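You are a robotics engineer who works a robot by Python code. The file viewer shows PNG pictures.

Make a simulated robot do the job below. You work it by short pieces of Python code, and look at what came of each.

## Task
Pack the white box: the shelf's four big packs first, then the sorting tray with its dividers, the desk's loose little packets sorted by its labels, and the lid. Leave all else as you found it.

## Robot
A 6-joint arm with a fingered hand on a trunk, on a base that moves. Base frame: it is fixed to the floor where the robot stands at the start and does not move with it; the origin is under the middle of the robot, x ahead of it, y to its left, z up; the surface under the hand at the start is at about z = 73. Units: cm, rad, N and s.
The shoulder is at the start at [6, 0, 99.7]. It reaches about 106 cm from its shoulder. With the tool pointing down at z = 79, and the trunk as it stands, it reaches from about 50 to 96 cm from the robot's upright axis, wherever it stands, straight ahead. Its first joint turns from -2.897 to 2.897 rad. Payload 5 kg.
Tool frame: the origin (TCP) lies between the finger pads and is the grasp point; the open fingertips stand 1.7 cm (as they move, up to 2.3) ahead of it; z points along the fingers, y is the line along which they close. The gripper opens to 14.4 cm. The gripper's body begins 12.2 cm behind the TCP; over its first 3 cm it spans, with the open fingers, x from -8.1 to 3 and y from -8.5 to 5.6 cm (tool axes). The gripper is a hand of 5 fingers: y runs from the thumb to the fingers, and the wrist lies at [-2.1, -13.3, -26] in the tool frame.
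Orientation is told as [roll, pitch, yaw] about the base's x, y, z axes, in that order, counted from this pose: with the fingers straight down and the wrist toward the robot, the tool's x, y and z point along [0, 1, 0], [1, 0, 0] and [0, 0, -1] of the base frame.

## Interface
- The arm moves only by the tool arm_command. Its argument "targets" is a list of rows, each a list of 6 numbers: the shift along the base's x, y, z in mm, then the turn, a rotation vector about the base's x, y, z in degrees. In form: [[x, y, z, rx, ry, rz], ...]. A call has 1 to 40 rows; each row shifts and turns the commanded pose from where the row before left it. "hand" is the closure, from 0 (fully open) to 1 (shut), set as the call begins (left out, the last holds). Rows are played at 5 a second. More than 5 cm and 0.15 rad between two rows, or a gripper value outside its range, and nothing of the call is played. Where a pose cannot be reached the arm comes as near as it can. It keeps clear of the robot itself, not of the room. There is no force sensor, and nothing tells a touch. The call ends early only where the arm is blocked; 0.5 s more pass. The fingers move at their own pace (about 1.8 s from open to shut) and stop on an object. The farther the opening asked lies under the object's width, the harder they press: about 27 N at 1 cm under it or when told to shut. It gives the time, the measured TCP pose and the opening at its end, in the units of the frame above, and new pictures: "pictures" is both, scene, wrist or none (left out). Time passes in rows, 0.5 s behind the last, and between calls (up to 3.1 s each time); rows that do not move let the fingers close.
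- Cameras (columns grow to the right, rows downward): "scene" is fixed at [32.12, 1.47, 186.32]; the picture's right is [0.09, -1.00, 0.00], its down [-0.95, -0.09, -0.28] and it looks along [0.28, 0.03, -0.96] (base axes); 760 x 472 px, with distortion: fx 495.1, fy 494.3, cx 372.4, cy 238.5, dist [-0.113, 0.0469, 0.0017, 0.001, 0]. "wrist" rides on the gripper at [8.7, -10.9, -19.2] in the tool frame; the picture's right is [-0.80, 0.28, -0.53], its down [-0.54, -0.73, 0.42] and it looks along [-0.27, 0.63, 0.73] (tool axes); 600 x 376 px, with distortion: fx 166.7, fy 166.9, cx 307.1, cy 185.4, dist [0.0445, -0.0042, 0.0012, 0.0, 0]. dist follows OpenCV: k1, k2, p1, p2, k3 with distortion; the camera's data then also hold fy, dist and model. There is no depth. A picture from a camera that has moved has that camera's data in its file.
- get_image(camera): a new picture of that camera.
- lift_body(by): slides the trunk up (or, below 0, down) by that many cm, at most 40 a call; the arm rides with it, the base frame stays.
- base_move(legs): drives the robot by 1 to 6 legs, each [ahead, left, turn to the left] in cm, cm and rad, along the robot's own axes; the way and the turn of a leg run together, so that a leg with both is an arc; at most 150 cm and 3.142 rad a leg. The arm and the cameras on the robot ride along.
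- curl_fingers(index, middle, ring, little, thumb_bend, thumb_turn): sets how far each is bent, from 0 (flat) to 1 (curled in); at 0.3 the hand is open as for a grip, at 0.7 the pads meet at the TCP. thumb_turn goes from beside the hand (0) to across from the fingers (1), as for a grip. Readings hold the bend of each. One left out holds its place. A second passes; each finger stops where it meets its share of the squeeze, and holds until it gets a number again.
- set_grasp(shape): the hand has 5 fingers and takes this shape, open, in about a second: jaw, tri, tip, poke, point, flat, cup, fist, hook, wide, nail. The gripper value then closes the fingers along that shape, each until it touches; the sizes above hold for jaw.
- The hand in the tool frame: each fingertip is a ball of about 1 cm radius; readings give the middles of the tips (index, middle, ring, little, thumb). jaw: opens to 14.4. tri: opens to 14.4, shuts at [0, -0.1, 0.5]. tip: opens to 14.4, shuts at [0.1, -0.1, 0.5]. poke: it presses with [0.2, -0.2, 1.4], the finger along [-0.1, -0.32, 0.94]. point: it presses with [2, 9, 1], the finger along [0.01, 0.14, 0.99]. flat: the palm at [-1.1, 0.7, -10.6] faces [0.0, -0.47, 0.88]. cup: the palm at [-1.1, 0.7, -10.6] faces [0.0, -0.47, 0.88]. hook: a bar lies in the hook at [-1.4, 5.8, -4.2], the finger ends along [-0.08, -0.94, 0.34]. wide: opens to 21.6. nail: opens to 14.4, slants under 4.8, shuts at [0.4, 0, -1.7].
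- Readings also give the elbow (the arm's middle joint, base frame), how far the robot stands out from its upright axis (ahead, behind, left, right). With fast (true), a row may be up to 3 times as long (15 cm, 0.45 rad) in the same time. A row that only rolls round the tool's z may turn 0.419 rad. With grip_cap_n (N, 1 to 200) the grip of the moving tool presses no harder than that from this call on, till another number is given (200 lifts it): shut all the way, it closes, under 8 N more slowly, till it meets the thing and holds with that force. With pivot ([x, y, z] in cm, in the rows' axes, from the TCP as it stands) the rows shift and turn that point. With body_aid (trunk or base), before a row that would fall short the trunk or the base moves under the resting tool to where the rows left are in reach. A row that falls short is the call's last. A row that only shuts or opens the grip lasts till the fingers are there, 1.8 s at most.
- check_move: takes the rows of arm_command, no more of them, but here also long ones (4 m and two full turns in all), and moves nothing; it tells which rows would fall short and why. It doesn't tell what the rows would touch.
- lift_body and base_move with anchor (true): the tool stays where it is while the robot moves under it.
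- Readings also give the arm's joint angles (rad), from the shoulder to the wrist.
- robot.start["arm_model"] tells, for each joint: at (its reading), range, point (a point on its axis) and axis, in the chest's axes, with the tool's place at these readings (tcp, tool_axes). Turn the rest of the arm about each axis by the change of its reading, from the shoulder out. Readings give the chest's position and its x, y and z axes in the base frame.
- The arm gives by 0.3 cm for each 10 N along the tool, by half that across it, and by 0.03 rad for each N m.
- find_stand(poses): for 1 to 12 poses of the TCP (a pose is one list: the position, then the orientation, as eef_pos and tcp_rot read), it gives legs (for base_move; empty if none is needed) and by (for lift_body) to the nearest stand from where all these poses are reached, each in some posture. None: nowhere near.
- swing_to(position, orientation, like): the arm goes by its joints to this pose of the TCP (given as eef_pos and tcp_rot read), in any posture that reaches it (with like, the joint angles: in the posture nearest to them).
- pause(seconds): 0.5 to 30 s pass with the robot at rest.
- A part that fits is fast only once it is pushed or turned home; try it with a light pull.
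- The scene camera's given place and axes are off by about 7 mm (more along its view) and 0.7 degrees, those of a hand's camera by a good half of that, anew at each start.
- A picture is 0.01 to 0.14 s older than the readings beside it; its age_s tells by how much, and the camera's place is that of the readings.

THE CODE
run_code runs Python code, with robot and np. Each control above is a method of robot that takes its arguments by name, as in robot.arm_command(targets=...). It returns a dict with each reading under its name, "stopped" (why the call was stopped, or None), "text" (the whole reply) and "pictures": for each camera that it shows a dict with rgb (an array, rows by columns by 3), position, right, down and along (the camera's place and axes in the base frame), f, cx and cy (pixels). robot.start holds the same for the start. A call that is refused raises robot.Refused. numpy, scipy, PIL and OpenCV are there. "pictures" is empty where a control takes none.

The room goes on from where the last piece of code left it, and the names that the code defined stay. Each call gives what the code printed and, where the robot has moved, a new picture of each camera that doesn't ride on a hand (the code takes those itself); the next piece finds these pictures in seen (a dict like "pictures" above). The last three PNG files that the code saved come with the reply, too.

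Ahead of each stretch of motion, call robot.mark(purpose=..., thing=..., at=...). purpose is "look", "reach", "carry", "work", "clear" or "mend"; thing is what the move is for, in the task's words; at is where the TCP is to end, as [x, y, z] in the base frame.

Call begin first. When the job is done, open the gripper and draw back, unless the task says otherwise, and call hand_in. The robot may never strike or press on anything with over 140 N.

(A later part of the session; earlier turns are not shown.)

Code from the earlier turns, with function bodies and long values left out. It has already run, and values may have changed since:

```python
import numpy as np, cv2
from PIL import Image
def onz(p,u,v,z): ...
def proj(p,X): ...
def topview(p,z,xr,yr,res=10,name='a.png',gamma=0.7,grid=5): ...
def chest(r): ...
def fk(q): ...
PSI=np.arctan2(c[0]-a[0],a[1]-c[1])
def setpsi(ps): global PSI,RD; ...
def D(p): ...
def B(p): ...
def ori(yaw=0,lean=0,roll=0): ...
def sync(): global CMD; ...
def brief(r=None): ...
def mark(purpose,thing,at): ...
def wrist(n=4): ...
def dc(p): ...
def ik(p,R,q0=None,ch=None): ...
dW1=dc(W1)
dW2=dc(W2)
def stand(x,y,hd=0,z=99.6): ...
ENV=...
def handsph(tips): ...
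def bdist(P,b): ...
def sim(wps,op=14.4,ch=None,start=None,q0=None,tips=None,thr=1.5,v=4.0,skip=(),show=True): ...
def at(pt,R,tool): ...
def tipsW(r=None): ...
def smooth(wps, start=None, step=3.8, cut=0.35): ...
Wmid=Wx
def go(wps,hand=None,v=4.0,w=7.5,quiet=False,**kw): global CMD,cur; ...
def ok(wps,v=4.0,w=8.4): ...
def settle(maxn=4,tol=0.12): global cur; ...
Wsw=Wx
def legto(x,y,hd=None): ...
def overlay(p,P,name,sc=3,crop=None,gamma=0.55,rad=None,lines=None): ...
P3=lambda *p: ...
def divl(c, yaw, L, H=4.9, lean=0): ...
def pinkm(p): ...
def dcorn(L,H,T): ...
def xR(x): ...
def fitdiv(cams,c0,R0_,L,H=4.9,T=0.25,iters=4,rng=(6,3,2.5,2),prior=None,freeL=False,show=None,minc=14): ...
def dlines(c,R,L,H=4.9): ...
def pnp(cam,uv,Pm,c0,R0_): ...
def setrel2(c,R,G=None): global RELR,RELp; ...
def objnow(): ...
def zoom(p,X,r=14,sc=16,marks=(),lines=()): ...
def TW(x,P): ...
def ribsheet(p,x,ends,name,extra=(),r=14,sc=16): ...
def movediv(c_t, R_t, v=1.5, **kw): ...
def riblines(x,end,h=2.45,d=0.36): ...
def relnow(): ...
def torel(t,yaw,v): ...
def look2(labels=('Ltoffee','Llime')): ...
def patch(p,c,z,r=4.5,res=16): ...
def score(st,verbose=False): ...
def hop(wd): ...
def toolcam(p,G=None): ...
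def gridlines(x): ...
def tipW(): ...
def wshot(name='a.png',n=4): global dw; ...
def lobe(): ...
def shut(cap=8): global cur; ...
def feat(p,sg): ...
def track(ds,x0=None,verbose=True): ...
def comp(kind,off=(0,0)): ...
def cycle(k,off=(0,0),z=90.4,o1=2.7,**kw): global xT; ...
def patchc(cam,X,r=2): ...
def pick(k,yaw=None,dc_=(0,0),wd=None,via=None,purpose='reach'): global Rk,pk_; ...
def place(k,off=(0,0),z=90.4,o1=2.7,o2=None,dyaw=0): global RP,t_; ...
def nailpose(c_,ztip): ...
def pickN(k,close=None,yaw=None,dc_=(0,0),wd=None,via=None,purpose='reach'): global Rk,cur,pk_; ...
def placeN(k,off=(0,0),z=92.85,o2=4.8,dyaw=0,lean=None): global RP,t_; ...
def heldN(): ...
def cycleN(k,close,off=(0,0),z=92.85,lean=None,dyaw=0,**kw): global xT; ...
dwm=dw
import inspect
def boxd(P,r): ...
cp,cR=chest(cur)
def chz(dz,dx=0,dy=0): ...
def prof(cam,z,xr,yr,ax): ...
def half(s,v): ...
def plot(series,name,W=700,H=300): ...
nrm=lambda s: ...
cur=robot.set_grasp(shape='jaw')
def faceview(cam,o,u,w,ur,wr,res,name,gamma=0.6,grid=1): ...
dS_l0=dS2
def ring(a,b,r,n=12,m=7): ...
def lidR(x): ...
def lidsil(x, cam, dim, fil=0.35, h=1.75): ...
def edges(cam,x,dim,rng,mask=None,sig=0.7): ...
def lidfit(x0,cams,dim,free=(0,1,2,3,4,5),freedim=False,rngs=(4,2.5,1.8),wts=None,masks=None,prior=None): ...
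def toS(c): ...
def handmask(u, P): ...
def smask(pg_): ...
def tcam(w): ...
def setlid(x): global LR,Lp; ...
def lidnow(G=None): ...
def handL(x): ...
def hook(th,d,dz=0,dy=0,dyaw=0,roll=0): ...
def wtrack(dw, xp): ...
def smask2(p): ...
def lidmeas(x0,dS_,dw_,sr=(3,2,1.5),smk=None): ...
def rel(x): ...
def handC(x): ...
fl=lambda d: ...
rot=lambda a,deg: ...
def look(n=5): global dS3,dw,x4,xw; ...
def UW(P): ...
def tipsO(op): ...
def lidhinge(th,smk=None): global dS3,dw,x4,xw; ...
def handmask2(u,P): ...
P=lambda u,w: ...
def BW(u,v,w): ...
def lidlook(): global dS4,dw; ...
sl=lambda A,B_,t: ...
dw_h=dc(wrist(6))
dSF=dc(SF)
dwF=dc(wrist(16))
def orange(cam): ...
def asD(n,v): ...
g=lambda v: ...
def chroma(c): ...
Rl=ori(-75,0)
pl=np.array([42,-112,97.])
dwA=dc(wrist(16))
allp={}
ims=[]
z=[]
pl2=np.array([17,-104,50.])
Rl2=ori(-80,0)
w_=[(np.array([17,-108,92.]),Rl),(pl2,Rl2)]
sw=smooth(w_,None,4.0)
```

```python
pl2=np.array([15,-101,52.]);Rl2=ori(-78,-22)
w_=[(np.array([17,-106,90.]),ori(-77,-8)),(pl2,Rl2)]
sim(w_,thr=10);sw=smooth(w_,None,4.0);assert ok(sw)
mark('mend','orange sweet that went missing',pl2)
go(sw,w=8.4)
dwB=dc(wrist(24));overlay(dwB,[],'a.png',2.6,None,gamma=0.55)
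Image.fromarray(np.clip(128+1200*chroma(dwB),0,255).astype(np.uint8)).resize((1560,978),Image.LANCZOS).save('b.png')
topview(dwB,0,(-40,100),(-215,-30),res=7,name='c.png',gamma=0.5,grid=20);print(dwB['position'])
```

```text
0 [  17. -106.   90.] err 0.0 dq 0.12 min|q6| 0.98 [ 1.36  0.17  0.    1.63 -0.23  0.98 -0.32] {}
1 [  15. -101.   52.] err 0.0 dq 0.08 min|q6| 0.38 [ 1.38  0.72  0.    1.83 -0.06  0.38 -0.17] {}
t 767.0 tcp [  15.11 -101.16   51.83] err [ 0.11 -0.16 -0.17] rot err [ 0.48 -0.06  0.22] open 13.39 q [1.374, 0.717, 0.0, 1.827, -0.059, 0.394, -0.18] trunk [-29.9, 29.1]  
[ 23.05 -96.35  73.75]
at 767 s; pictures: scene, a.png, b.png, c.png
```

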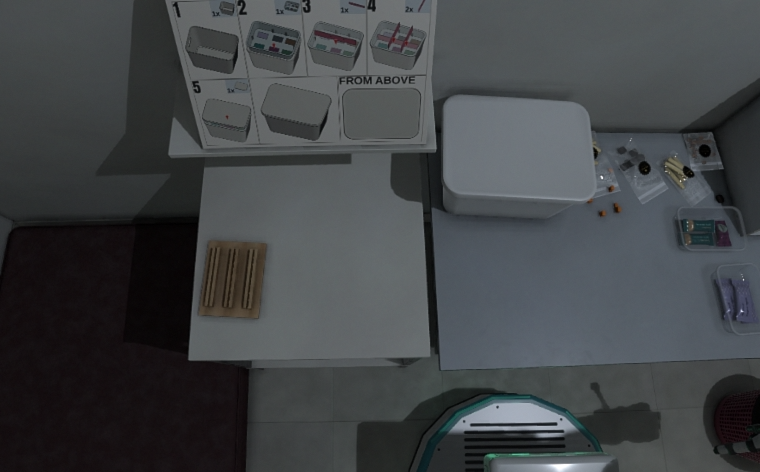

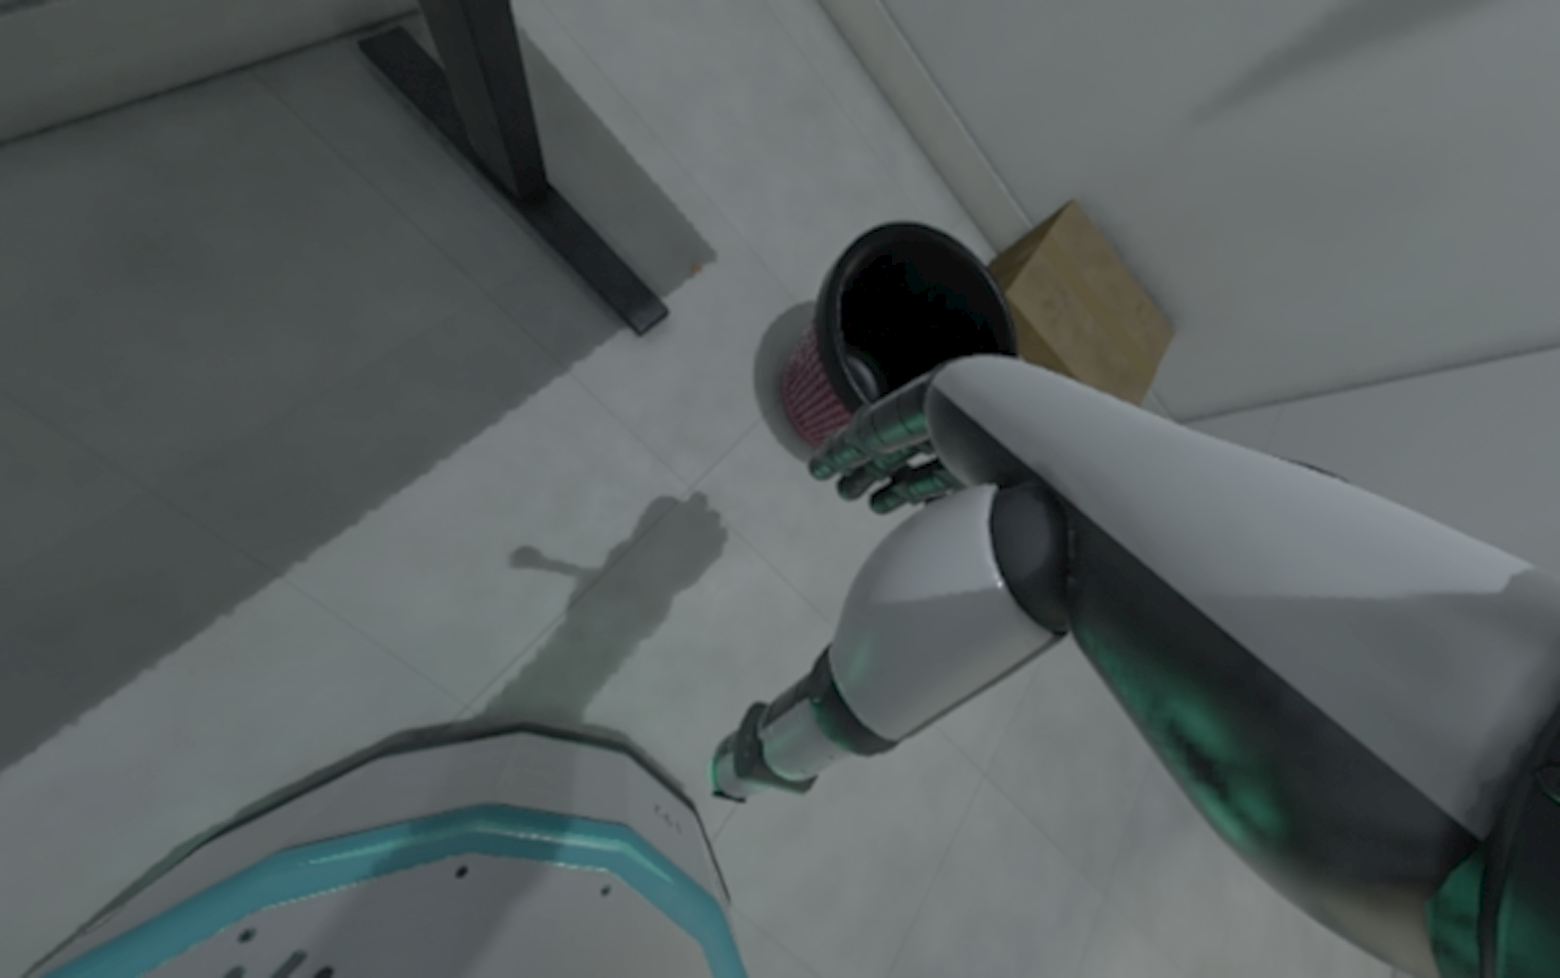

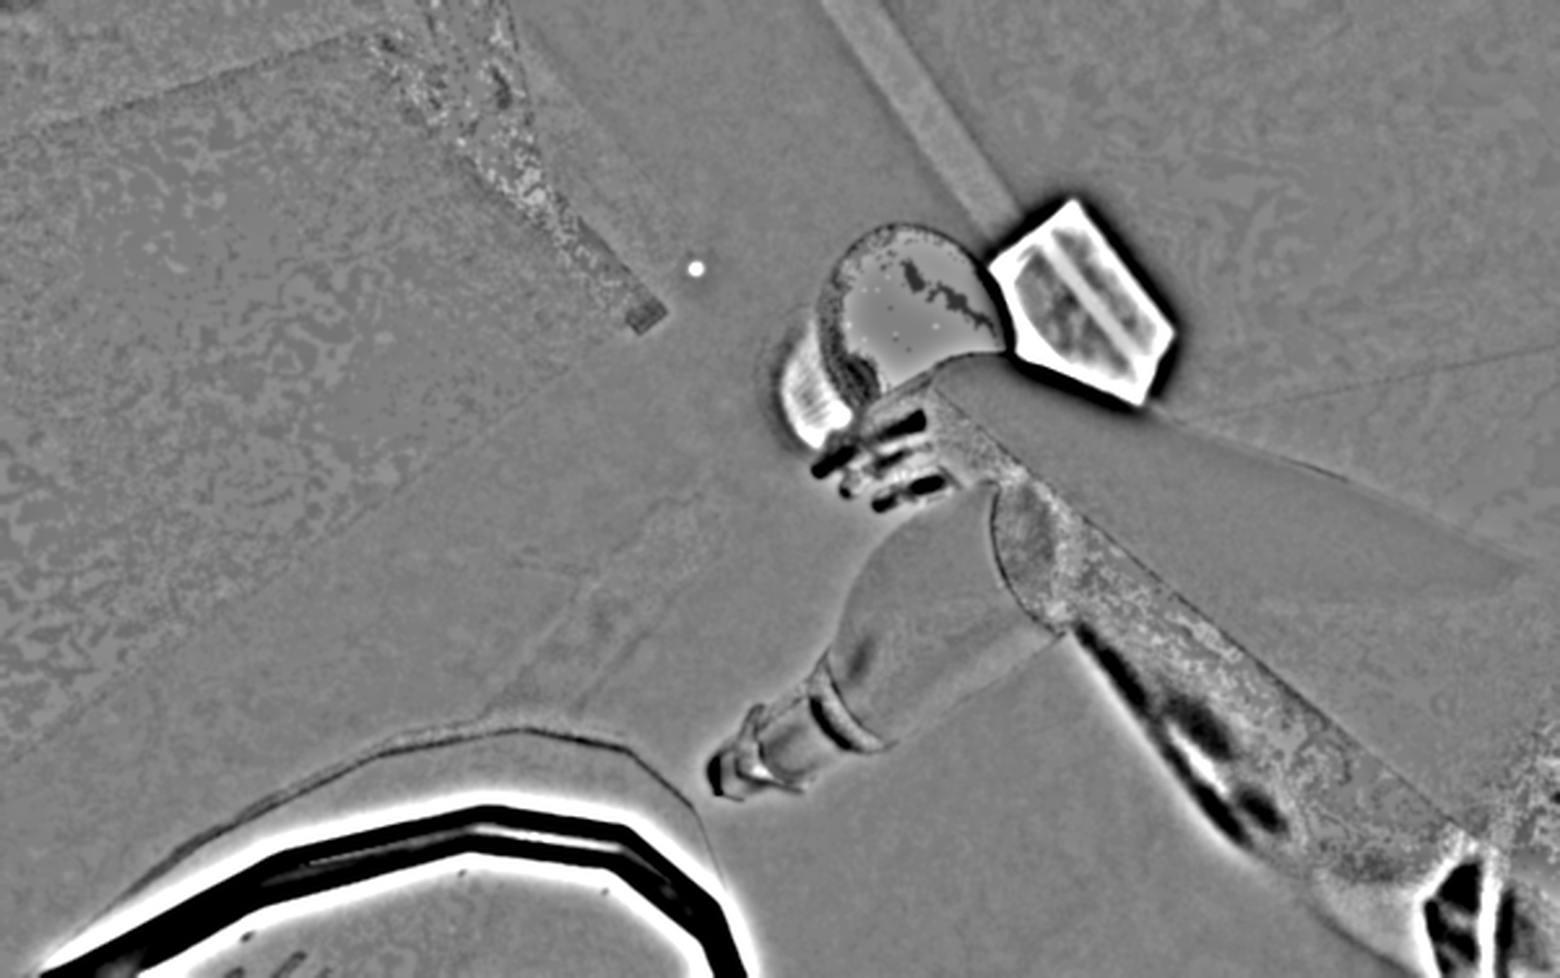

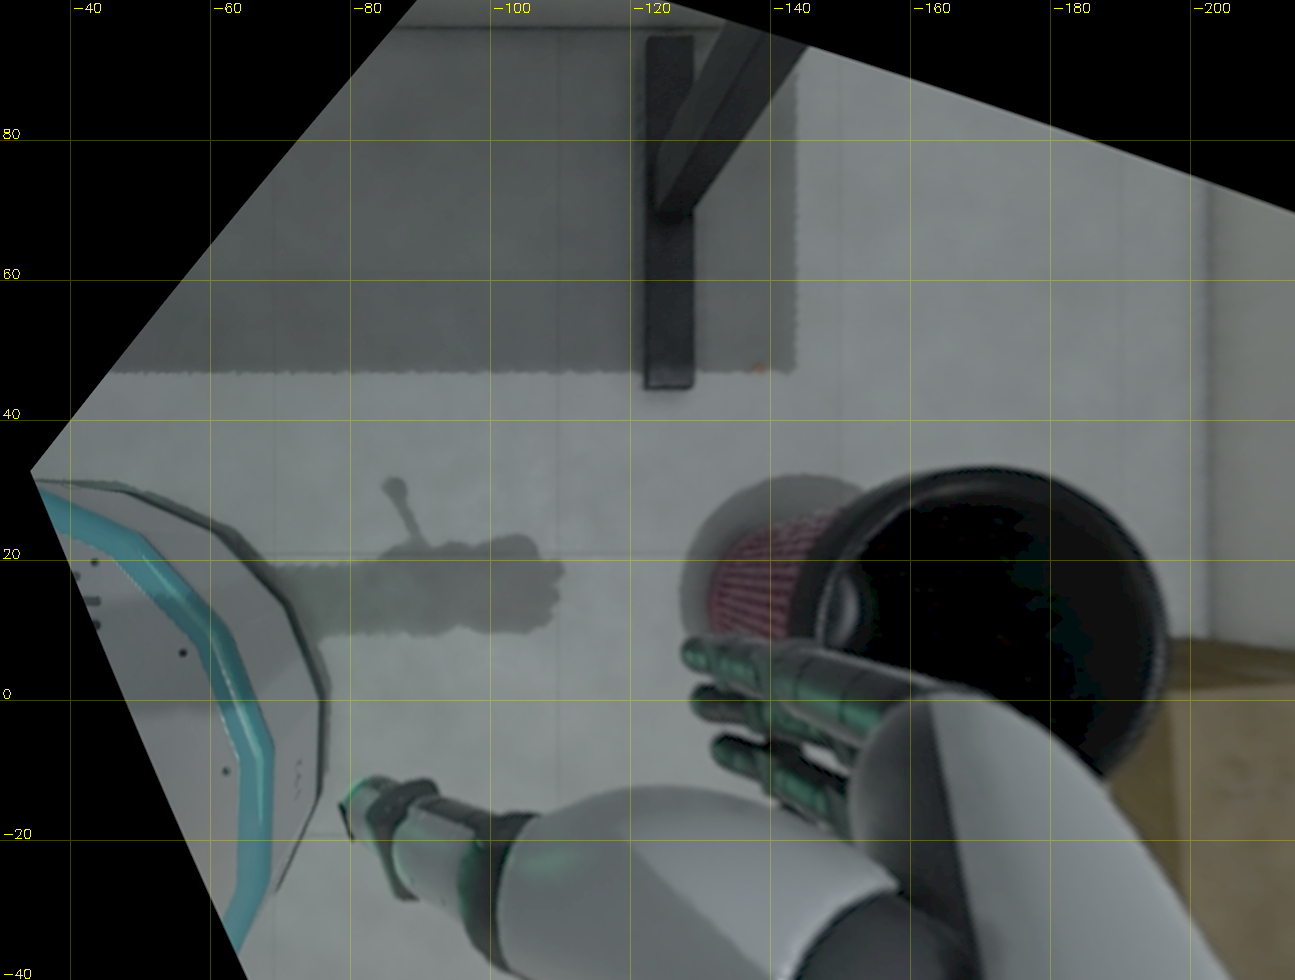

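```python
def blob(cam,X,r=6):
    u=proj(cam,X);ch=chroma(cam);y0,x0=int(round(u[1])),int(round(u[0]));w=np.clip(ch[y0-r:y0+r+1,x0-r:x0+r+1],0,None);w=np.clip(w-0.35*w.max(),0,None)
    yy,xx=np.mgrid[y0-r:y0+r+1,x0-r:x0+r+1];return np.array([(w*xx).sum(),(w*yy).sum()])/w.sum()
u=blob(dwB,[47.5,-138.3,0.3]);cr=onz(dwB,*u,0.3);print(cr)
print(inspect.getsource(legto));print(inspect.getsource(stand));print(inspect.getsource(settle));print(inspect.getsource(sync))
cp,cR=chest(cur);print(cp,cR.round(3),stand() if callable(stand) else stand)
for bx,by in ((2,-89),(5,-86),(0,-90),(8,-84)):
  for dz in (-29,-20):
    ch=(B(np.array([bx,by,88.8+dz])),cR)
    for yw in (-45,-60,-70):
        q,e,pts=ik(np.r_[cr[:2],-0.7],ori(yw,0),[0.8,1.4,0,1.4,0,-0.5,0],ch);q2,e2,pts2=ik(np.r_[cr[:2],12],ori(yw,0),q,ch)
        print(bx,by,dz,yw,q.round(2),round(e,1),'| up',q2[4:].round(2),'elbow',pts2[3].round(0),'wrist',pts[5].round(0))
```

```text
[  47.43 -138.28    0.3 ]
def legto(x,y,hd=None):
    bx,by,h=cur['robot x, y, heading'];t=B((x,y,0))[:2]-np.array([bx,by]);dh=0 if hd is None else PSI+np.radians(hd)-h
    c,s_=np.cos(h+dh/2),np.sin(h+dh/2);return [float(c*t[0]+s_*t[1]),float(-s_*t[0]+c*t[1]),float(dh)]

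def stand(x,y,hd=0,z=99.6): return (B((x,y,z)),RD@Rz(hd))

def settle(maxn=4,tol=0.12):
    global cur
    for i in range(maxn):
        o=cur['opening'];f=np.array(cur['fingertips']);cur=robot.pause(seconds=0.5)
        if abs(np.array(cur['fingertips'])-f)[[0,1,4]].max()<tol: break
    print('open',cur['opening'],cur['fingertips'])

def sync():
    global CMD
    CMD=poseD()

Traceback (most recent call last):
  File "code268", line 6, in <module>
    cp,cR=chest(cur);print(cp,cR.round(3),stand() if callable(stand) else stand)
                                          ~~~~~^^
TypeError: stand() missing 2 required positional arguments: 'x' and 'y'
at 767 s; pictures: none, as the robot has not moved
```

```python
cp,cR=chest(cur);print(cp,cR.round(3),cur['robot x, y, heading'],np.degrees(PSI))
for bx,by in ((2,-89),(5,-86),(0,-90),(8,-84)):
  for dz in (-29,-20):
    ch=(B(np.array([bx,by,88.8+dz])),cR)
    for yw in (-45,-60,-70):
        q,e,pts=ik(np.r_[cr[:2],-0.7],ori(yw,0),[0.8,1.4,0,1.4,0,-0.5,0],ch);q2,e2,pts2=ik(np.r_[cr[:2],12],ori(yw,0),q,ch)
        print(bx,by,dz,yw,q.round(2),round(e,1),'| up',q2[4:].round(2),'elbow',pts2[3].round(0),'wrist',pts[5].round(0))
```

```text
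[  3.09 -47.2   88.76] [[ 1.   -0.08  0.  ]
 [ 0.08  1.   -0.  ]
 [ 0.    0.    1.  ]] [3.15, -47.0, 0.082] 6.5
2 -89 -29 -45 [ 0.94  1.35  0.    1.52 -0.18 -0.44  0.24] 0.0 | up [-0.28 -0.35  0.3 ] elbow [  26. -116.   75.] wrist [  36. -130.   25.]
2 -89 -29 -60 [ 0.87  1.34  0.    1.54  0.36 -0.46  0.01] 0.0 | up [ 0.39 -0.36 -0.08] elbow [  28. -114.   75.] wrist [  39. -128.   25.]
2 -89 -29 -70 [ 0.82  1.34  0.    1.53  0.7  -0.48 -0.12] 0.0 | up [ 0.81 -0.4  -0.28] elbow [  29. -113.   75.] wrist [  41. -126.   25.]
2 -89 -20 -45 [ 0.94  1.6   0.    1.26 -0.18 -0.44  0.24] 0.0 | up [-0.2  -0.43  0.25] elbow [  28. -118.   76.] wrist [  36. -130.   25.]
2 -89 -20 -60 [ 0.87  1.6   0.    1.29  0.36 -0.45  0.01] 0.0 | up [ 0.36 -0.44 -0.  ] elbow [  30. -116.   76.] wrist [  39. -128.   25.]
2 -89 -20 -70 [ 0.82  1.6   0.    1.28  0.71 -0.47 -0.12] 0.0 | up [ 0.72 -0.46 -0.14] elbow [  31. -115.   76.] wrist [  41. -126.   25.]
5 -86 -29 -45 [ 1.02  1.36  0.    1.49 -0.34 -0.43  0.32] 0.0 | up [-0.48 -0.34  0.42] elbow [  27. -114.   75.] wrist [  36. -130.   25.]
5 -86 -29 -60 [ 0.95  1.35  0.    1.52  0.22 -0.43  0.06] 0.0 | up [ 0.23 -0.34 -0.  ] elbow [  29. -113.   75.] wrist [  39. -128.   25.]
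5 -86 -29 -70 [ 0.9   1.35  0.    1.52  0.58 -0.45 -0.09] 0.0 | up [ 0.68 -0.37 -0.24] elbow [  30. -112.   75.] wrist [  41. -126.   25.]
5 -86 -20 -45 [ 1.02  1.61  0.    1.23 -0.35 -0.42  0.32] 0.0 | up [-0.36 -0.41  0.33] elbow [  28. -116.   76.] wrist [  36. -130.   25.]
5 -86 -20 -60 [ 0.95  1.6   0.    1.26  0.22 -0.43  0.06] 0.0 | up [ 0.22 -0.42  0.05] elbow [  30. -115.   76.] wrist [  39. -128.   25.]
5 -86 -20 -70 [ 0.9   1.6   0.    1.26  0.59 -0.45 -0.1 ] 0.0 | up [ 0.6  -0.44 -0.11] elbow [  32. -114.   76.] wrist [  41. -126.   25.]
0 -90 -29 -45 [ 0.89  1.35  0.    1.51 -0.12 -0.43  0.21] 0.0 | up [-0.21 -0.33  0.25] elbow [  25. -116.   75.] wrist [  36. -130.   25.]
0 -90 -29 -60 [ 0.82  1.35  0.    1.52  0.43 -0.45 -0.03] 0.0 | up [ 0.49 -0.35 -0.14] elbow [  27. -114.   75.] wrist [  39. -128.   25.]
0 -90 -29 -70 [ 0.78  1.35  0.    1.51  0.78 -0.47 -0.17] 0.0 | up [ 0.91 -0.4  -0.34] elbow [  28. -113.   75.] wrist [  41. -126.   25.]
0 -90 -20 -45 [ 0.89  1.61  0.    1.25 -0.12 -0.42  0.21] 0.0 | up [-0.13 -0.41  0.22] elbow [  27. -118.   76.] wrist [  36. -130.   25.]
0 -90 -20 -60 [ 0.82  1.6   0.    1.27  0.43 -0.44 -0.03] 0.0 | up [ 0.44 -0.43 -0.04] elbow [  29. -116.   76.] wrist [  39. -128.   25.]
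0 -90 -20 -70 [ 0.78  1.61  0.    1.25  0.79 -0.47 -0.17] 0.0 | up [ 0.8  -0.46 -0.19] elbow [  30. -115.   76.] wrist [  41. -126.   25.]
8 -84 -29 -45 [ 1.09  1.36  0.    1.48 -0.46 -0.43  0.38] 0.0 | up [-0.62 -0.35  0.51] elbow [  28. -113.   75.] wrist [  36. -130.   25.]
8 -84 -29 -60 [ 1.02  1.35  0.    1.52  0.1  -0.43  0.11] 0.0 | up [ 0.08 -0.33  0.09] elbow [  30. -112.   75.] wrist [  39. -128.   25.]
8 -84 -29 -70 [ 0.98  1.35  0.    1.52  0.47 -0.44 -0.04] 0.0 | up [ 0.54 -0.35 -0.17] elbow [  31. -111.   75.] wrist [  41. -126.   25.]
8 -84 -20 -45 [ 1.09  1.62  0.    1.21 -0.48 -0.42  0.39] 0.0 | up [-0.49 -0.42  0.4 ] elbow [  29. -116.   76.] wrist [  36. -130.   25.]
8 -84 -20 -60 [ 1.02  1.61  0.    1.26  0.1  -0.42  0.11] 0.0 | up [ 0.1  -0.41  0.11] elbow [  31. -114.   76.] wrist [  39. -128.   25.]
8 -84 -20 -70 [ 0.98  1.6   0.    1.26  0.47 -0.44 -0.05] 0.0 | up [ 0.48 -0.43 -0.06] elbow [  33. -114.   76.] wrist [  41. -126.   25.]
at 767 s; pictures: none, as the robot has not moved
```

```python
ENV['foot']=(44,95,-129.5,-121.5,0,3.5);ENV['leg']=(69,79,-129,-122,0,71);ENV['desk']=(35.6,96,-137.8,-18.5,66,73.2)
def armclear(q,ch):
    cp_,cR_=ch;tp,tR,pts=fk(q);pts=D(pts@cR_.T+cp_);tcp=D(cR_@tp+cp_);Rt=RD.T@cR_@tR
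    P=np.vstack([np.linspace(pts[1],pts[3],8),np.linspace(pts[3],pts[5],12)]);r=np.r_[[6.5]*7,7.5,7.5,[5.5]*11]
    H,nm=handsph([[0.3,2.2,-1.6],[-1.2,-0.64,-6.68],[-3.5,-0.98,-7.91],[-5.18,-1.04,-8.82],[0.2,-2.2,-1.7]])
    P=np.vstack([P,H[:,:3]@Rt.T+tcp]);r=np.r_[r,H[:,3]]
    o={k:round(float((bdist(P,ENV[k])-r).min()),1) for k in('desk','foot','leg')}
    rad=np.linalg.norm(P[:,:2]-[14.5,-142.5],axis=1)-16.3;o['basket']=round(float((np.hypot(np.clip(rad,0,None),np.clip(P[:,2]-29.5,0,None))-r).min()),1)
    return tcp.round(1),o
bx,by,dz=-5,-92,-22
chF=(B(np.array([bx,by,88.76+dz])),cR);ch0=(cp+[0,0,dz],cR)
Rc=ori(-58,0)
qd,e,_=ik(np.r_[cr[:2],-0.7],Rc,[0.8,1.4,0,1.4,0.4,-0.5,0],chF);print(qd.round(2),e,armclear(qd,chF))
qh,e,_=ik(np.r_[cr[:2],9],Rc,qd,chF);print(qh.round(2),e,armclear(qh,chF))
q0=np.array(cur['joint angles'])
for t in np.linspace(0,1,6): print('swing',armclear(q0+(qh-q0)*t,ch0))
for t in np.linspace(0,1,6): print('drive',armclear(qh,(ch0[0]+(chF[0]-ch0[0])*t,cR)))
print(cur['eef_pos'],cur['tcp_rot'],legto(bx,by))
```

```text
[ 0.73  1.57  0.    1.25  0.56 -0.4  -0.13] 2.114239542115488e-14 (array([  47.4, -138.3,   -0.7]), {'desk': 2.0, 'foot': 3.7, 'leg': 18.0, 'basket': 5.9})
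[ 0.73  1.3   0.    1.52  0.57 -0.39 -0.15] 3.874632685967596e-14 (array([  47.4, -138.3,    9. ]), {'desk': 1.5, 'foot': 8.9, 'leg': 18.0, 'basket': 7.1})
swing (array([  15.1, -101.1,   30. ]), {'desk': 16.1, 'foot': 39.7, 'leg': 50.5, 'basket': 16.8})
swing (array([  23.5, -102.2,   25.8]), {'desk': 13.0, 'foot': 31.6, 'leg': 42.8, 'basket': 15.8})
swing (array([  31.4, -101.9,   21.6]), {'desk': 8.2, 'foot': 25.2, 'leg': 35.5, 'basket': 17.7})
swing (array([  38.7, -100.2,   17.4]), {'desk': 4.4, 'foot': 21.8, 'leg': 29.7, 'basket': 22.8})
swing (array([ 45. , -97.3,  13.1]), {'desk': 1.2, 'foot': 21.9, 'leg': 26.5, 'basket': 29.1})
swing (array([ 50.2, -93.5,   9. ]), {'desk': -1.2, 'foot': 24.0, 'leg': 26.5, 'basket': 35.8})
drive (array([ 50.2, -93.5,   9. ]), {'desk': -1.2, 'foot': 24.0, 'leg': 26.5, 'basket': 35.8})
drive (array([  49.6, -102.5,    9. ]), {'desk': -0.6, 'foot': 15.9, 'leg': 19.9, 'basket': 28.5})
drive (array([  49.1, -111.4,    9. ]), {'desk': -0.1, 'foot': 9.1, 'leg': 15.5, 'basket': 21.8})
drive (array([  48.5, -120.4,    9. ]), {'desk': 0.5, 'foot': 6.1, 'leg': 15.1, 'basket': 16.1})
drive (array([  48. , -129.3,    9. ]), {'desk': 1.0, 'foot': 6.2, 'leg': 16.1, 'basket': 10.9})
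drive (array([  47.4, -138.3,    9. ]), {'desk': 1.5, 'foot': 8.9, 'leg': 18.0, 'basket': 7.1})
[26.46, -98.8, 51.83] [0.003, 0.392, -1.243] [-1.3946691075684217, -45.01163638963022, 0.0]
at 767 s; pictures: none, as the robot has not moved
```

```python
for bx,by in ((-8,-88),(-10,-92),(-12,-95),(-12,-90),(-14,-98),(-6,-82),(-8,-84)):
  for dz in (-15,-22):
    chF=(B(np.array([bx,by,88.76+dz])),cR)
    for yw in (-58,-66):
        qd,e,_=ik(np.r_[cr[:2],-0.7],ori(yw,0),[0.8,1.4,0,1.4,0.4,-0.5,0],chF);qh,e2,_=ik(np.r_[cr[:2],7],ori(yw,0),qd,chF)
        print(bx,by,dz,yw,qd.round(2),round(e,1),qh[4:].round(2),armclear(qd,chF)[1],armclear(qh,chF)[1]['desk'],'base-basket',round(np.hypot(bx-14.5,by+142.5)-48,1))
```

```text
-8 -88 -15 -58 [ 0.75  1.92  0.    0.67  1.13 -0.18 -0.85] 0.0 [ 0.76 -0.25 -0.44] {'desk': 9.4, 'foot': 3.7, 'leg': 18.0, 'basket': 5.6} 5.1 base-basket 11.0
-8 -88 -15 -66 [ 0.72  1.93  0.    0.64  1.51 -0.28 -1.03] 0.0 [ 1.16 -0.32 -0.65] {'desk': 9.1, 'foot': 3.5, 'leg': 16.0, 'basket': 7.3} 4.4 base-basket 11.0
-8 -88 -22 -58 [ 0.75  1.65  0.    1.03  0.78 -0.25 -0.45] 0.0 [ 0.73 -0.27 -0.4 ] {'desk': 6.5, 'foot': 3.7, 'leg': 18.0, 'basket': 5.7} 4.8 base-basket 11.0
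-8 -88 -22 -66 [ 0.72  1.65  0.    1.01  1.17 -0.31 -0.67] 0.0 [ 1.12 -0.33 -0.61] {'desk': 5.9, 'foot': 3.5, 'leg': 16.0, 'basket': 7.4} 4.0 base-basket 11.0
-10 -92 -15 -58 [ 0.67  1.88  0.    0.76  1.07 -0.25 -0.68] 0.0 [ 0.84 -0.31 -0.42] {'desk': 8.7, 'foot': 3.7, 'leg': 18.0, 'basket': 5.4} 5.1 base-basket 8.1
-10 -92 -15 -66 [ 0.64  1.89  0.    0.73  1.43 -0.34 -0.86] 0.0 [ 1.19 -0.37 -0.59] {'desk': 8.4, 'foot': 3.5, 'leg': 16.0, 'basket': 7.0} 4.4 base-basket 8.1
-10 -92 -22 -58 [ 0.67  1.62  0.    1.09  0.85 -0.31 -0.43] 0.0 [ 0.83 -0.32 -0.4 ] {'desk': 6.3, 'foot': 3.7, 'leg': 18.0, 'basket': 5.5} 4.8 base-basket 8.1
-10 -92 -22 -66 [ 0.64  1.63  0.    1.07  1.2  -0.37 -0.6 ] 0.0 [ 1.17 -0.38 -0.56] {'desk': 5.7, 'foot': 3.5, 'leg': 16.0, 'basket': 7.2} 4.1 base-basket 8.1
-12 -95 -15 -58 [ 0.61  1.87  0.    0.78  1.16 -0.29 -0.69] 0.0 [ 0.95 -0.34 -0.45] {'desk': 9.1, 'foot': 3.7, 'leg': 18.0, 'basket': 5.1} 5.4 base-basket 6.4
-12 -95 -15 -66 [ 0.58  1.89  0.    0.74  1.49 -0.37 -0.84] 0.0 [ 1.28 -0.4  -0.6 ] {'desk': 9.0, 'foot': 3.5, 'leg': 16.0, 'basket': 6.8} 4.8 base-basket 6.4
-12 -95 -22 -58 [ 0.61  1.62  0.    1.1   0.96 -0.34 -0.46] 0.0 [ 0.93 -0.35 -0.43] {'desk': 6.7, 'foot': 3.7, 'leg': 18.0, 'basket': 5.3} 5.2 base-basket 6.4
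-12 -95 -22 -66 [ 0.58  1.63  0.    1.08  1.29 -0.4  -0.61] 0.0 [ 1.26 -0.41 -0.58] {'desk': 6.3, 'foot': 3.5, 'leg': 16.0, 'basket': 7.0} 4.6 base-basket 6.4
-12 -90 -15 -58 [ 0.68  2.    0.    0.49  1.78 -0.21 -1.42] 0.0 [ 1.11 -0.24 -0.73] {'desk': 13.6, 'foot': 3.7, 'leg': 18.0, 'basket': 5.1} 7.5 base-basket 10.8
-12 -90 -15 -66 [ 0.65  2.03  0.    0.42  1.98 -0.34 -1.43] 0.0 [ 1.46 -0.33 -0.89] {'desk': 14.1, 'foot': 3.5, 'leg': 16.0, 'basket': 6.8} 6.9 base-basket 10.8
-12 -90 -22 -58 [ 0.68  1.68  0.    0.94  1.13 -0.24 -0.76] 0.0 [ 1.04 -0.26 -0.65] {'desk': 9.3, 'foot': 3.7, 'leg': 18.0, 'basket': 5.3} 6.9 base-basket 10.8
-12 -90 -22 -66 [ 0.65  1.69  0.    0.91  1.47 -0.33 -0.91] 0.0 [ 1.38 -0.34 -0.81] {'desk': 8.9, 'foot': 3.5, 'leg': 16.0, 'basket': 7.0} 6.2 base-basket 10.8
-14 -98 -15 -58 [ 0.54  1.87  0.    0.79  1.26 -0.33 -0.72] 0.0 [ 1.06 -0.37 -0.49] {'desk': 9.8, 'foot': 3.7, 'leg': 18.0, 'basket': 4.9} 6.0 base-basket 4.8
-14 -98 -15 -66 [ 0.51  1.89  0.    0.74  1.58 -0.41 -0.85] 0.0 [ 1.37 -0.43 -0.62] {'desk': 9.8, 'foot': 3.5, 'leg': 16.0, 'basket': 6.5} 5.4 base-basket 4.8
-14 -98 -22 -58 [ 0.54  1.62  0.    1.11  1.07 -0.36 -0.5 ] 0.0 [ 1.05 -0.37 -0.48] {'desk': 7.4, 'foot': 3.7, 'leg': 18.0, 'basket': 5.1} 5.8 base-basket 4.8
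-14 -98 -22 -66 [ 0.51  1.63  0.    1.07  1.38 -0.43 -0.63] 0.0 [ 1.35 -0.43 -0.6 ] {'desk': 7.0, 'foot': 3.5, 'leg': 16.0, 'basket': 6.7} 5.1 base-basket 4.8
-6 -82 -15 -58 [ 0.84  2.06  0.    0.36  2.35 -0.13 -2.17] 0.5 [ 0.9  -0.13 -0.72] {'desk': 13.3, 'foot': 3.6, 'leg': 18.3, 'basket': 5.9} 5.9 base-basket 15.9
-6 -82 -15 -66 [ 0.81  2.06  0.    0.36  2.11 -0.24 -1.75] 0.6 [ 1.37 -0.22 -1.01] {'desk': 12.7, 'foot': 3.4, 'leg': 16.4, 'basket': 7.4} 5.1 base-basket 15.9
-6 -82 -22 -58 [ 0.84  1.72  0.    0.84  0.95 -0.12 -0.77] 0.0 [ 0.73 -0.15 -0.54] {'desk': 8.4, 'foot': 3.7, 'leg': 18.0, 'basket': 6.0} 5.3 base-basket 15.9
-6 -82 -22 -66 [ 0.81  1.73  0.    0.83  1.41 -0.22 -1.04] 0.0 [ 1.23 -0.23 -0.86] {'desk': 7.8, 'foot': 3.5, 'leg': 16.0, 'basket': 7.6} 4.4 base-basket 15.9
-8 -84 -15 -58 [ 0.8   2.06  0.    0.36  2.23 -0.16 -2.01] 0.4 [ 1.02 -0.16 -0.79] {'desk': 14.0, 'foot': 3.6, 'leg': 18.3, 'basket': 5.7} 6.6 base-basket 14.7
-8 -84 -15 -66 [ 0.77  2.06  0.    0.36  2.09 -0.27 -1.68] 0.5 [ 1.43 -0.25 -1.01] {'desk': 13.5, 'foot': 3.5, 'leg': 16.4, 'basket': 7.3} 5.9 base-basket 14.7
-8 -84 -22 -58 [ 0.8   1.72  0.    0.86  1.07 -0.15 -0.84] 0.0 [ 0.87 -0.18 -0.63] {'desk': 9.0, 'foot': 3.7, 'leg': 18.0, 'basket': 5.8} 6.0 base-basket 14.7
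-8 -84 -22 -66 [ 0.77  1.72  0.    0.84  1.46 -0.25 -1.04] 0.0 [ 1.31 -0.26 -0.88] {'desk': 8.5, 'foot': 3.5, 'leg': 16.0, 'basket': 7.5} 5.2 base-basket 14.7
at 767 s; pictures: none, as the robot has not moved
```

```python
ims=[]
for n,c in (('B',dwB),('A',dwA),('F',dwF),('m',dwm),('h',dw_h),('W1',dW1)):
    a=topview(c,0,(-80,40),(-160,10),res=3,name=None,gamma=0.5,grid=20);cv2.putText(a,n,(150,40),0,0.7,(255,0,0),2)
    for bx_,by_ in ((-11,-54),(-11,-94)): cv2.circle(a,(int((10-by_)*3),int((40-bx_)*3)),96,(255,0,0),1)
    ims.append(a)
Image.fromarray(np.vstack([np.hstack(ims[:3]),np.hstack(ims[3:])])).save('a.png')
print(robot.start['text'][:1500])
```

```text
clock: 0.0
eef_pos: [43.06, -28.44, 95.25]
tcp_rot: [0.001, 0.0, 0.0]
opening: 14.38
shape: jaw
bend: [0.3, 0.3, 0.3, 0.3, 0.3, 0.97]
fingertips: [[0.94, 8.05, 0.49], [-1.6, 8.19, 0.61], [-3.96, 8.32, 0.0], [-6.18, 8.0, -2.62], [0.08, -8.31, 0.32]]
joint angles: [0.911, -0.115, 0.0, 2.129, 0.443, 0.969, -1.574]
elbow: [5.91, 0.08, 135.34]
trunk travel left (down, up): [-40.6, 18.4]
robot x, y, heading: [-0.07, 0.1, 0.003]
stands out: [53.8, 31.9, 31.9, 37.2]
chest position: [0.02, -0.05, 99.64]
chest axes: [[1.0, 0.0, -0.0003], [0.0, 1.0, 0.0003], [0.0003, -0.0003, 1.0]]
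at 767 s; pictures: a.png
```

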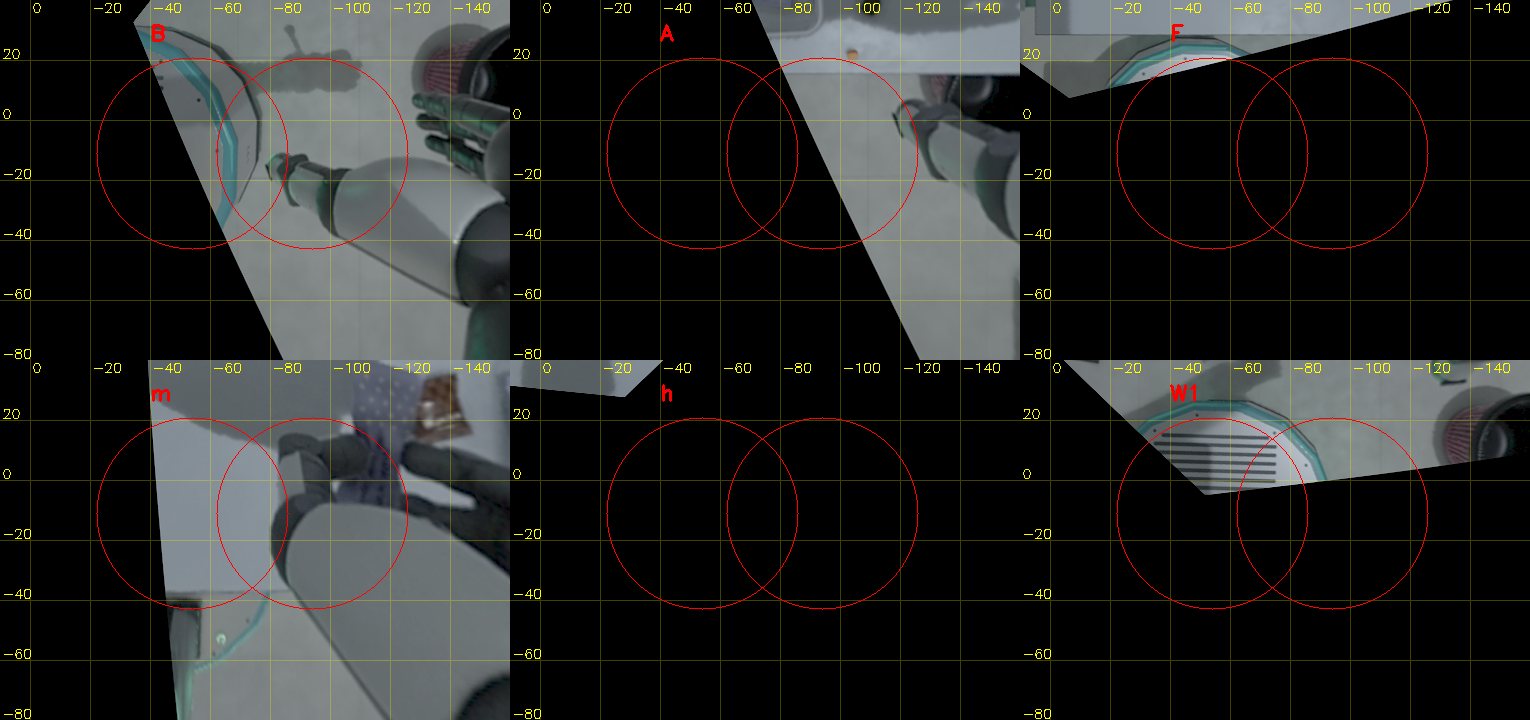

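```python
mark('mend','orange sweet on the floor',np.r_[cr[:2],-0.7])
cur=robot.base_move(legs=[legto(-11,-54)]);sync();brief();print(D(chest(cur)[0]))
cur=robot.lift_body(by=-22);sync();brief()
cur=robot.set_grasp(shape='nail');sync()
cp,cR=chest(cur);c0=D(cp);print(c0)
Rc=ori(-64,0);ph=np.r_[cr[:2]+(c0[:2]-[-11,-94]),8.5]
qh,e,_=ik(ph,Rc,[0.62,1.4,0,1.3,1.2,-0.38,-0.55]);print(ph,qh.round(2),e)
q0=np.array(cur['joint angles']);cl=[armclear(q0+(qh-q0)*t,(cp,cR)) for t in np.linspace(0,1,6)]
for c_ in cl: print(c_)
assert min(min(c_[1].values()) for c_ in cl)>3
cur=robot.swing_to(position=[float(x) for x in B(ph)],orientation=[0.,0.,float(np.radians(-64)+PSI)],like=[float(x) for x in qh]);CMD=(ph,Rc);brief();sync()
dw=dc(wrist(8));overlay(dw,[],'a.png',2.5,None,gamma=0.5)
```

```text
t 768.6 tcp [   6.29 -107.87   52.11] err [0. 0. 0.] rot err [0. 0. 0.] open 13.39 q [1.374, 0.716, 0.0, 1.829, -0.058, 0.393, -0.182] trunk [-29.7, 29.3]  
[-11.08 -54.18  88.72]
t 771.9 tcp [   6.28 -108.02   29.99] err [0. 0. 0.] rot err [0. 0. 0.] open 13.39 q [1.374, 0.719, 0.0, 1.827, -0.059, 0.393, -0.18] trunk [-7.7, 51.3]  
[-11.02 -54.05  66.77]
[ 47.41 -98.33   8.5 ] [ 0.61  1.36  0.    1.37  1.13 -0.38 -0.52] 5.866931321374347e-14
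(array([   6.2, -107.9,   29.9]), {'desk': 23.1, 'foot': 44.5, 'leg': 55.8, 'basket': 10.5})
(array([  17.2, -109.7,   26. ]), {'desk': 19.3, 'foot': 33.6, 'leg': 47.5, 'basket': 8.4})
(array([  27.4, -109.4,   22. ]), {'desk': 14.2, 'foot': 24.6, 'leg': 37.8, 'basket': 9.3})
(array([  36.1, -107.3,   17.8]), {'desk': 9.4, 'foot': 18.6, 'leg': 29.7, 'basket': 15.2})
(array([  42.9, -103.5,   13.3]), {'desk': 6.0, 'foot': 17.1, 'leg': 24.9, 'basket': 22.7})
(array([ 47.4, -98.3,   8.5]), {'desk': 3.9, 'foot': 19.1, 'leg': 24.5, 'basket': 30.3})
t 775.7 tcp [ 47.34 -98.28   8.47] err [-0.07  0.05 -0.03] rot err [ 0.18  0.02 -0.08] open 13.42 q [0.606, 1.358, 0.0, 1.368, 1.126, -0.382, -0.515] trunk [-7.7, 51.3]
at 776 s; pictures: scene, a.png
```

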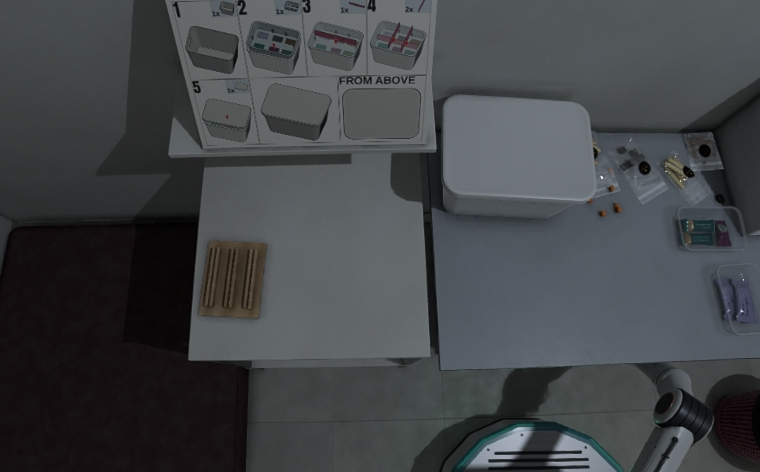

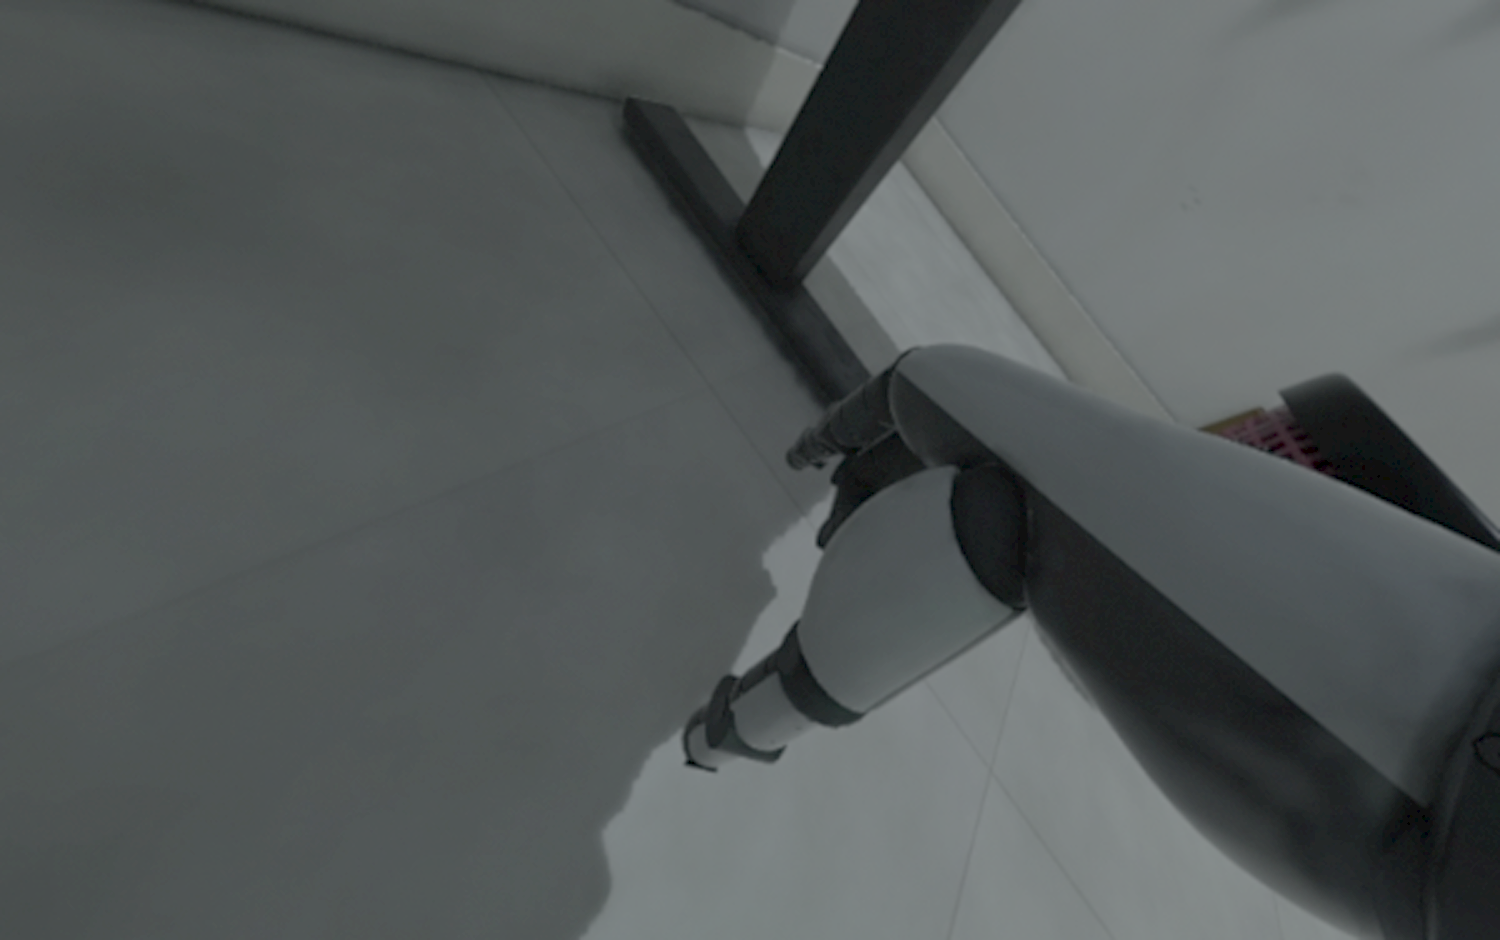

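```python
cur=robot.base_move(legs=[legto(-11,-94)]);sync();brief();print(D(chest(cur)[0]),cur['stopped'])
dwC=dc(wrist(12));u=blob(dwC,cr,12);cr2=onz(dwC,*u,0.35);print(cr2)
overlay(dwC,[],'a.png',2.5,None,gamma=0.5)
topview(dwC,0.35,(cr2[0]-4,cr2[0]+4),(cr2[1]-4,cr2[1]+4),res=80,name='b.png',gamma=0.45,grid=1);
```

```text
t 780.3 tcp [  46.91 -138.37    8.41] err [0. 0. 0.] rot err [0. 0. 0.] open 13.42 q [0.607, 1.358, 0.0, 1.367, 1.122, -0.377, -0.517] trunk [-7.9, 51.1]  
[-11.21 -93.82  66.97] None
[  46.56 -138.09    0.35]
at 781 s; pictures: scene, a.png, b.png
```

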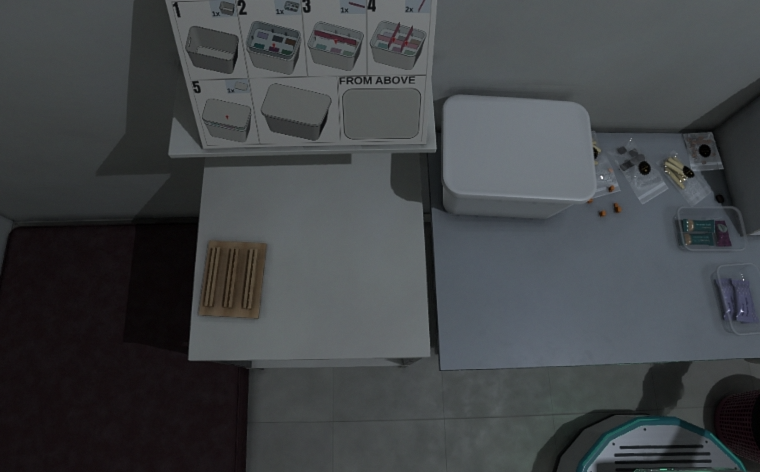

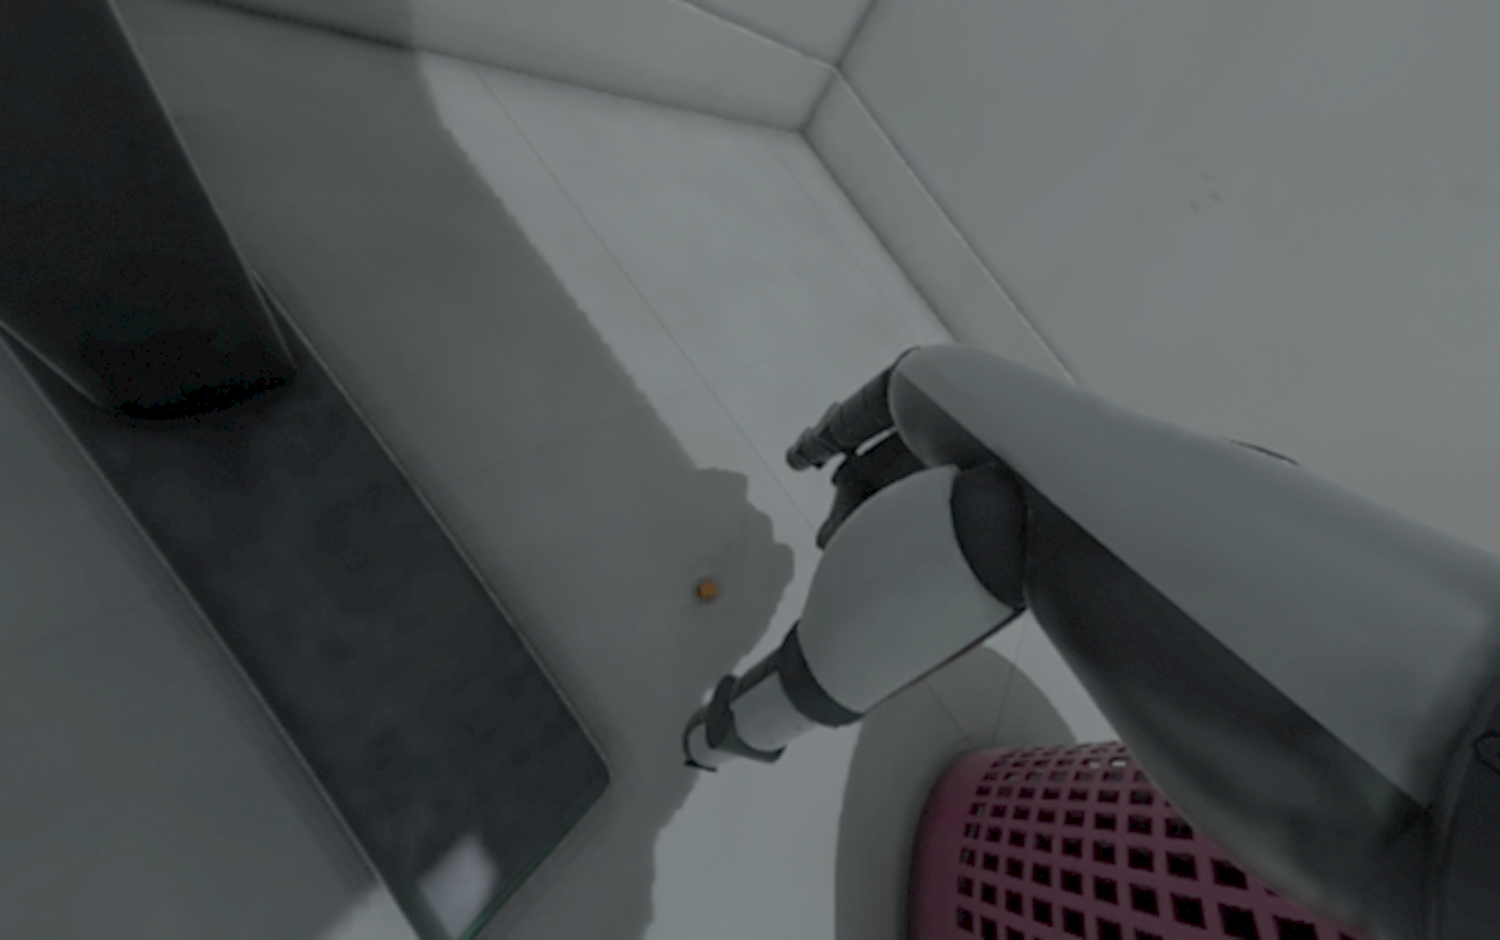

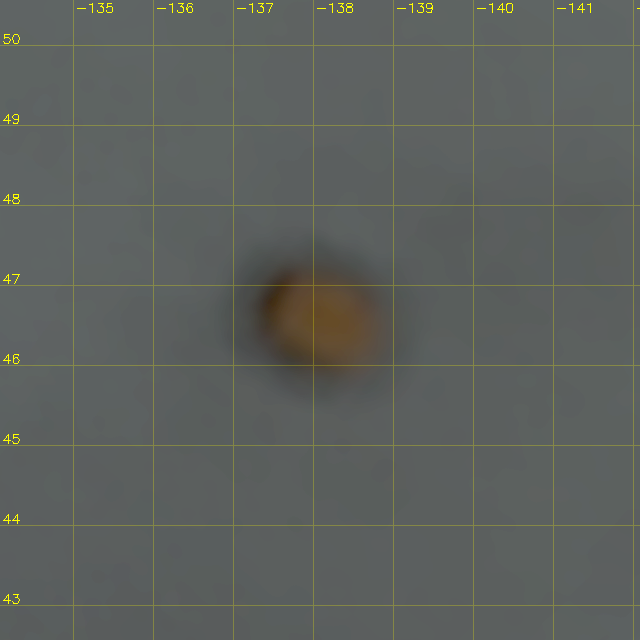

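```python
Rc=ori(-64,0);cs=np.array([46.65,-138.55])
pk_=at(np.r_[cs,0],Rc,[0.25,-0.05,0])[0];pk_[2]=-0.7
w_=[(pk_+[0,0,5],Rc,1.2),(pk_+[0,0,2.0],Rc,0.8)]
assert ok(w_+[(pk_,Rc)])
go(w_,hand=hop(2.6),grip_cap_n=8);settle()
brief();print(tipW())
dw=dc(wrist(16));u=blob(dw,np.r_[cs,0.35],7);print(onz(dw,*u,0.35))
t=tipsW()[[0,4]]
overlay(dw,list(t),'a.png',10,(255,180,345,270),gamma=0.45,rad=1.0)
topview(dw,0.35,(cs[0]-4,cs[0]+4),(cs[1]-4,cs[1]+4),res=80,name='b.png',gamma=0.45,grid=1);
```

```text
t 785.5 tcp [  46.42 -138.93    1.39] err [-0.03 -0.22  0.09] rot err [ 0.08  0.1  -0.2 ] open 2.77 q [0.618, 1.555, 0.0, 1.173, 1.098, -0.375, -0.503] trunk [-7.9, 51.1]  
open 2.77 [[0.32, 2.3, -1.6], [-1.3, -0.68, -6.65], [-3.56, -1.02, -7.83], [-5.23, -1.19, -8.73], [0.27, -2.52, -1.78]]
t 786.0 tcp [  46.4  -138.93    1.38] err [-0.05 -0.22  0.08] rot err [ 0.08  0.1  -0.2 ] open 2.77 q [0.618, 1.555, 0.0, 1.173, 1.096, -0.375, -0.501] trunk [-7.9, 51.1]  
[[47.69, -140.86, 2.98], [45.55, -136.54, 3.16]]
[  46.59 -138.14    0.35]
at 786 s; pictures: scene, a.png, b.png
```

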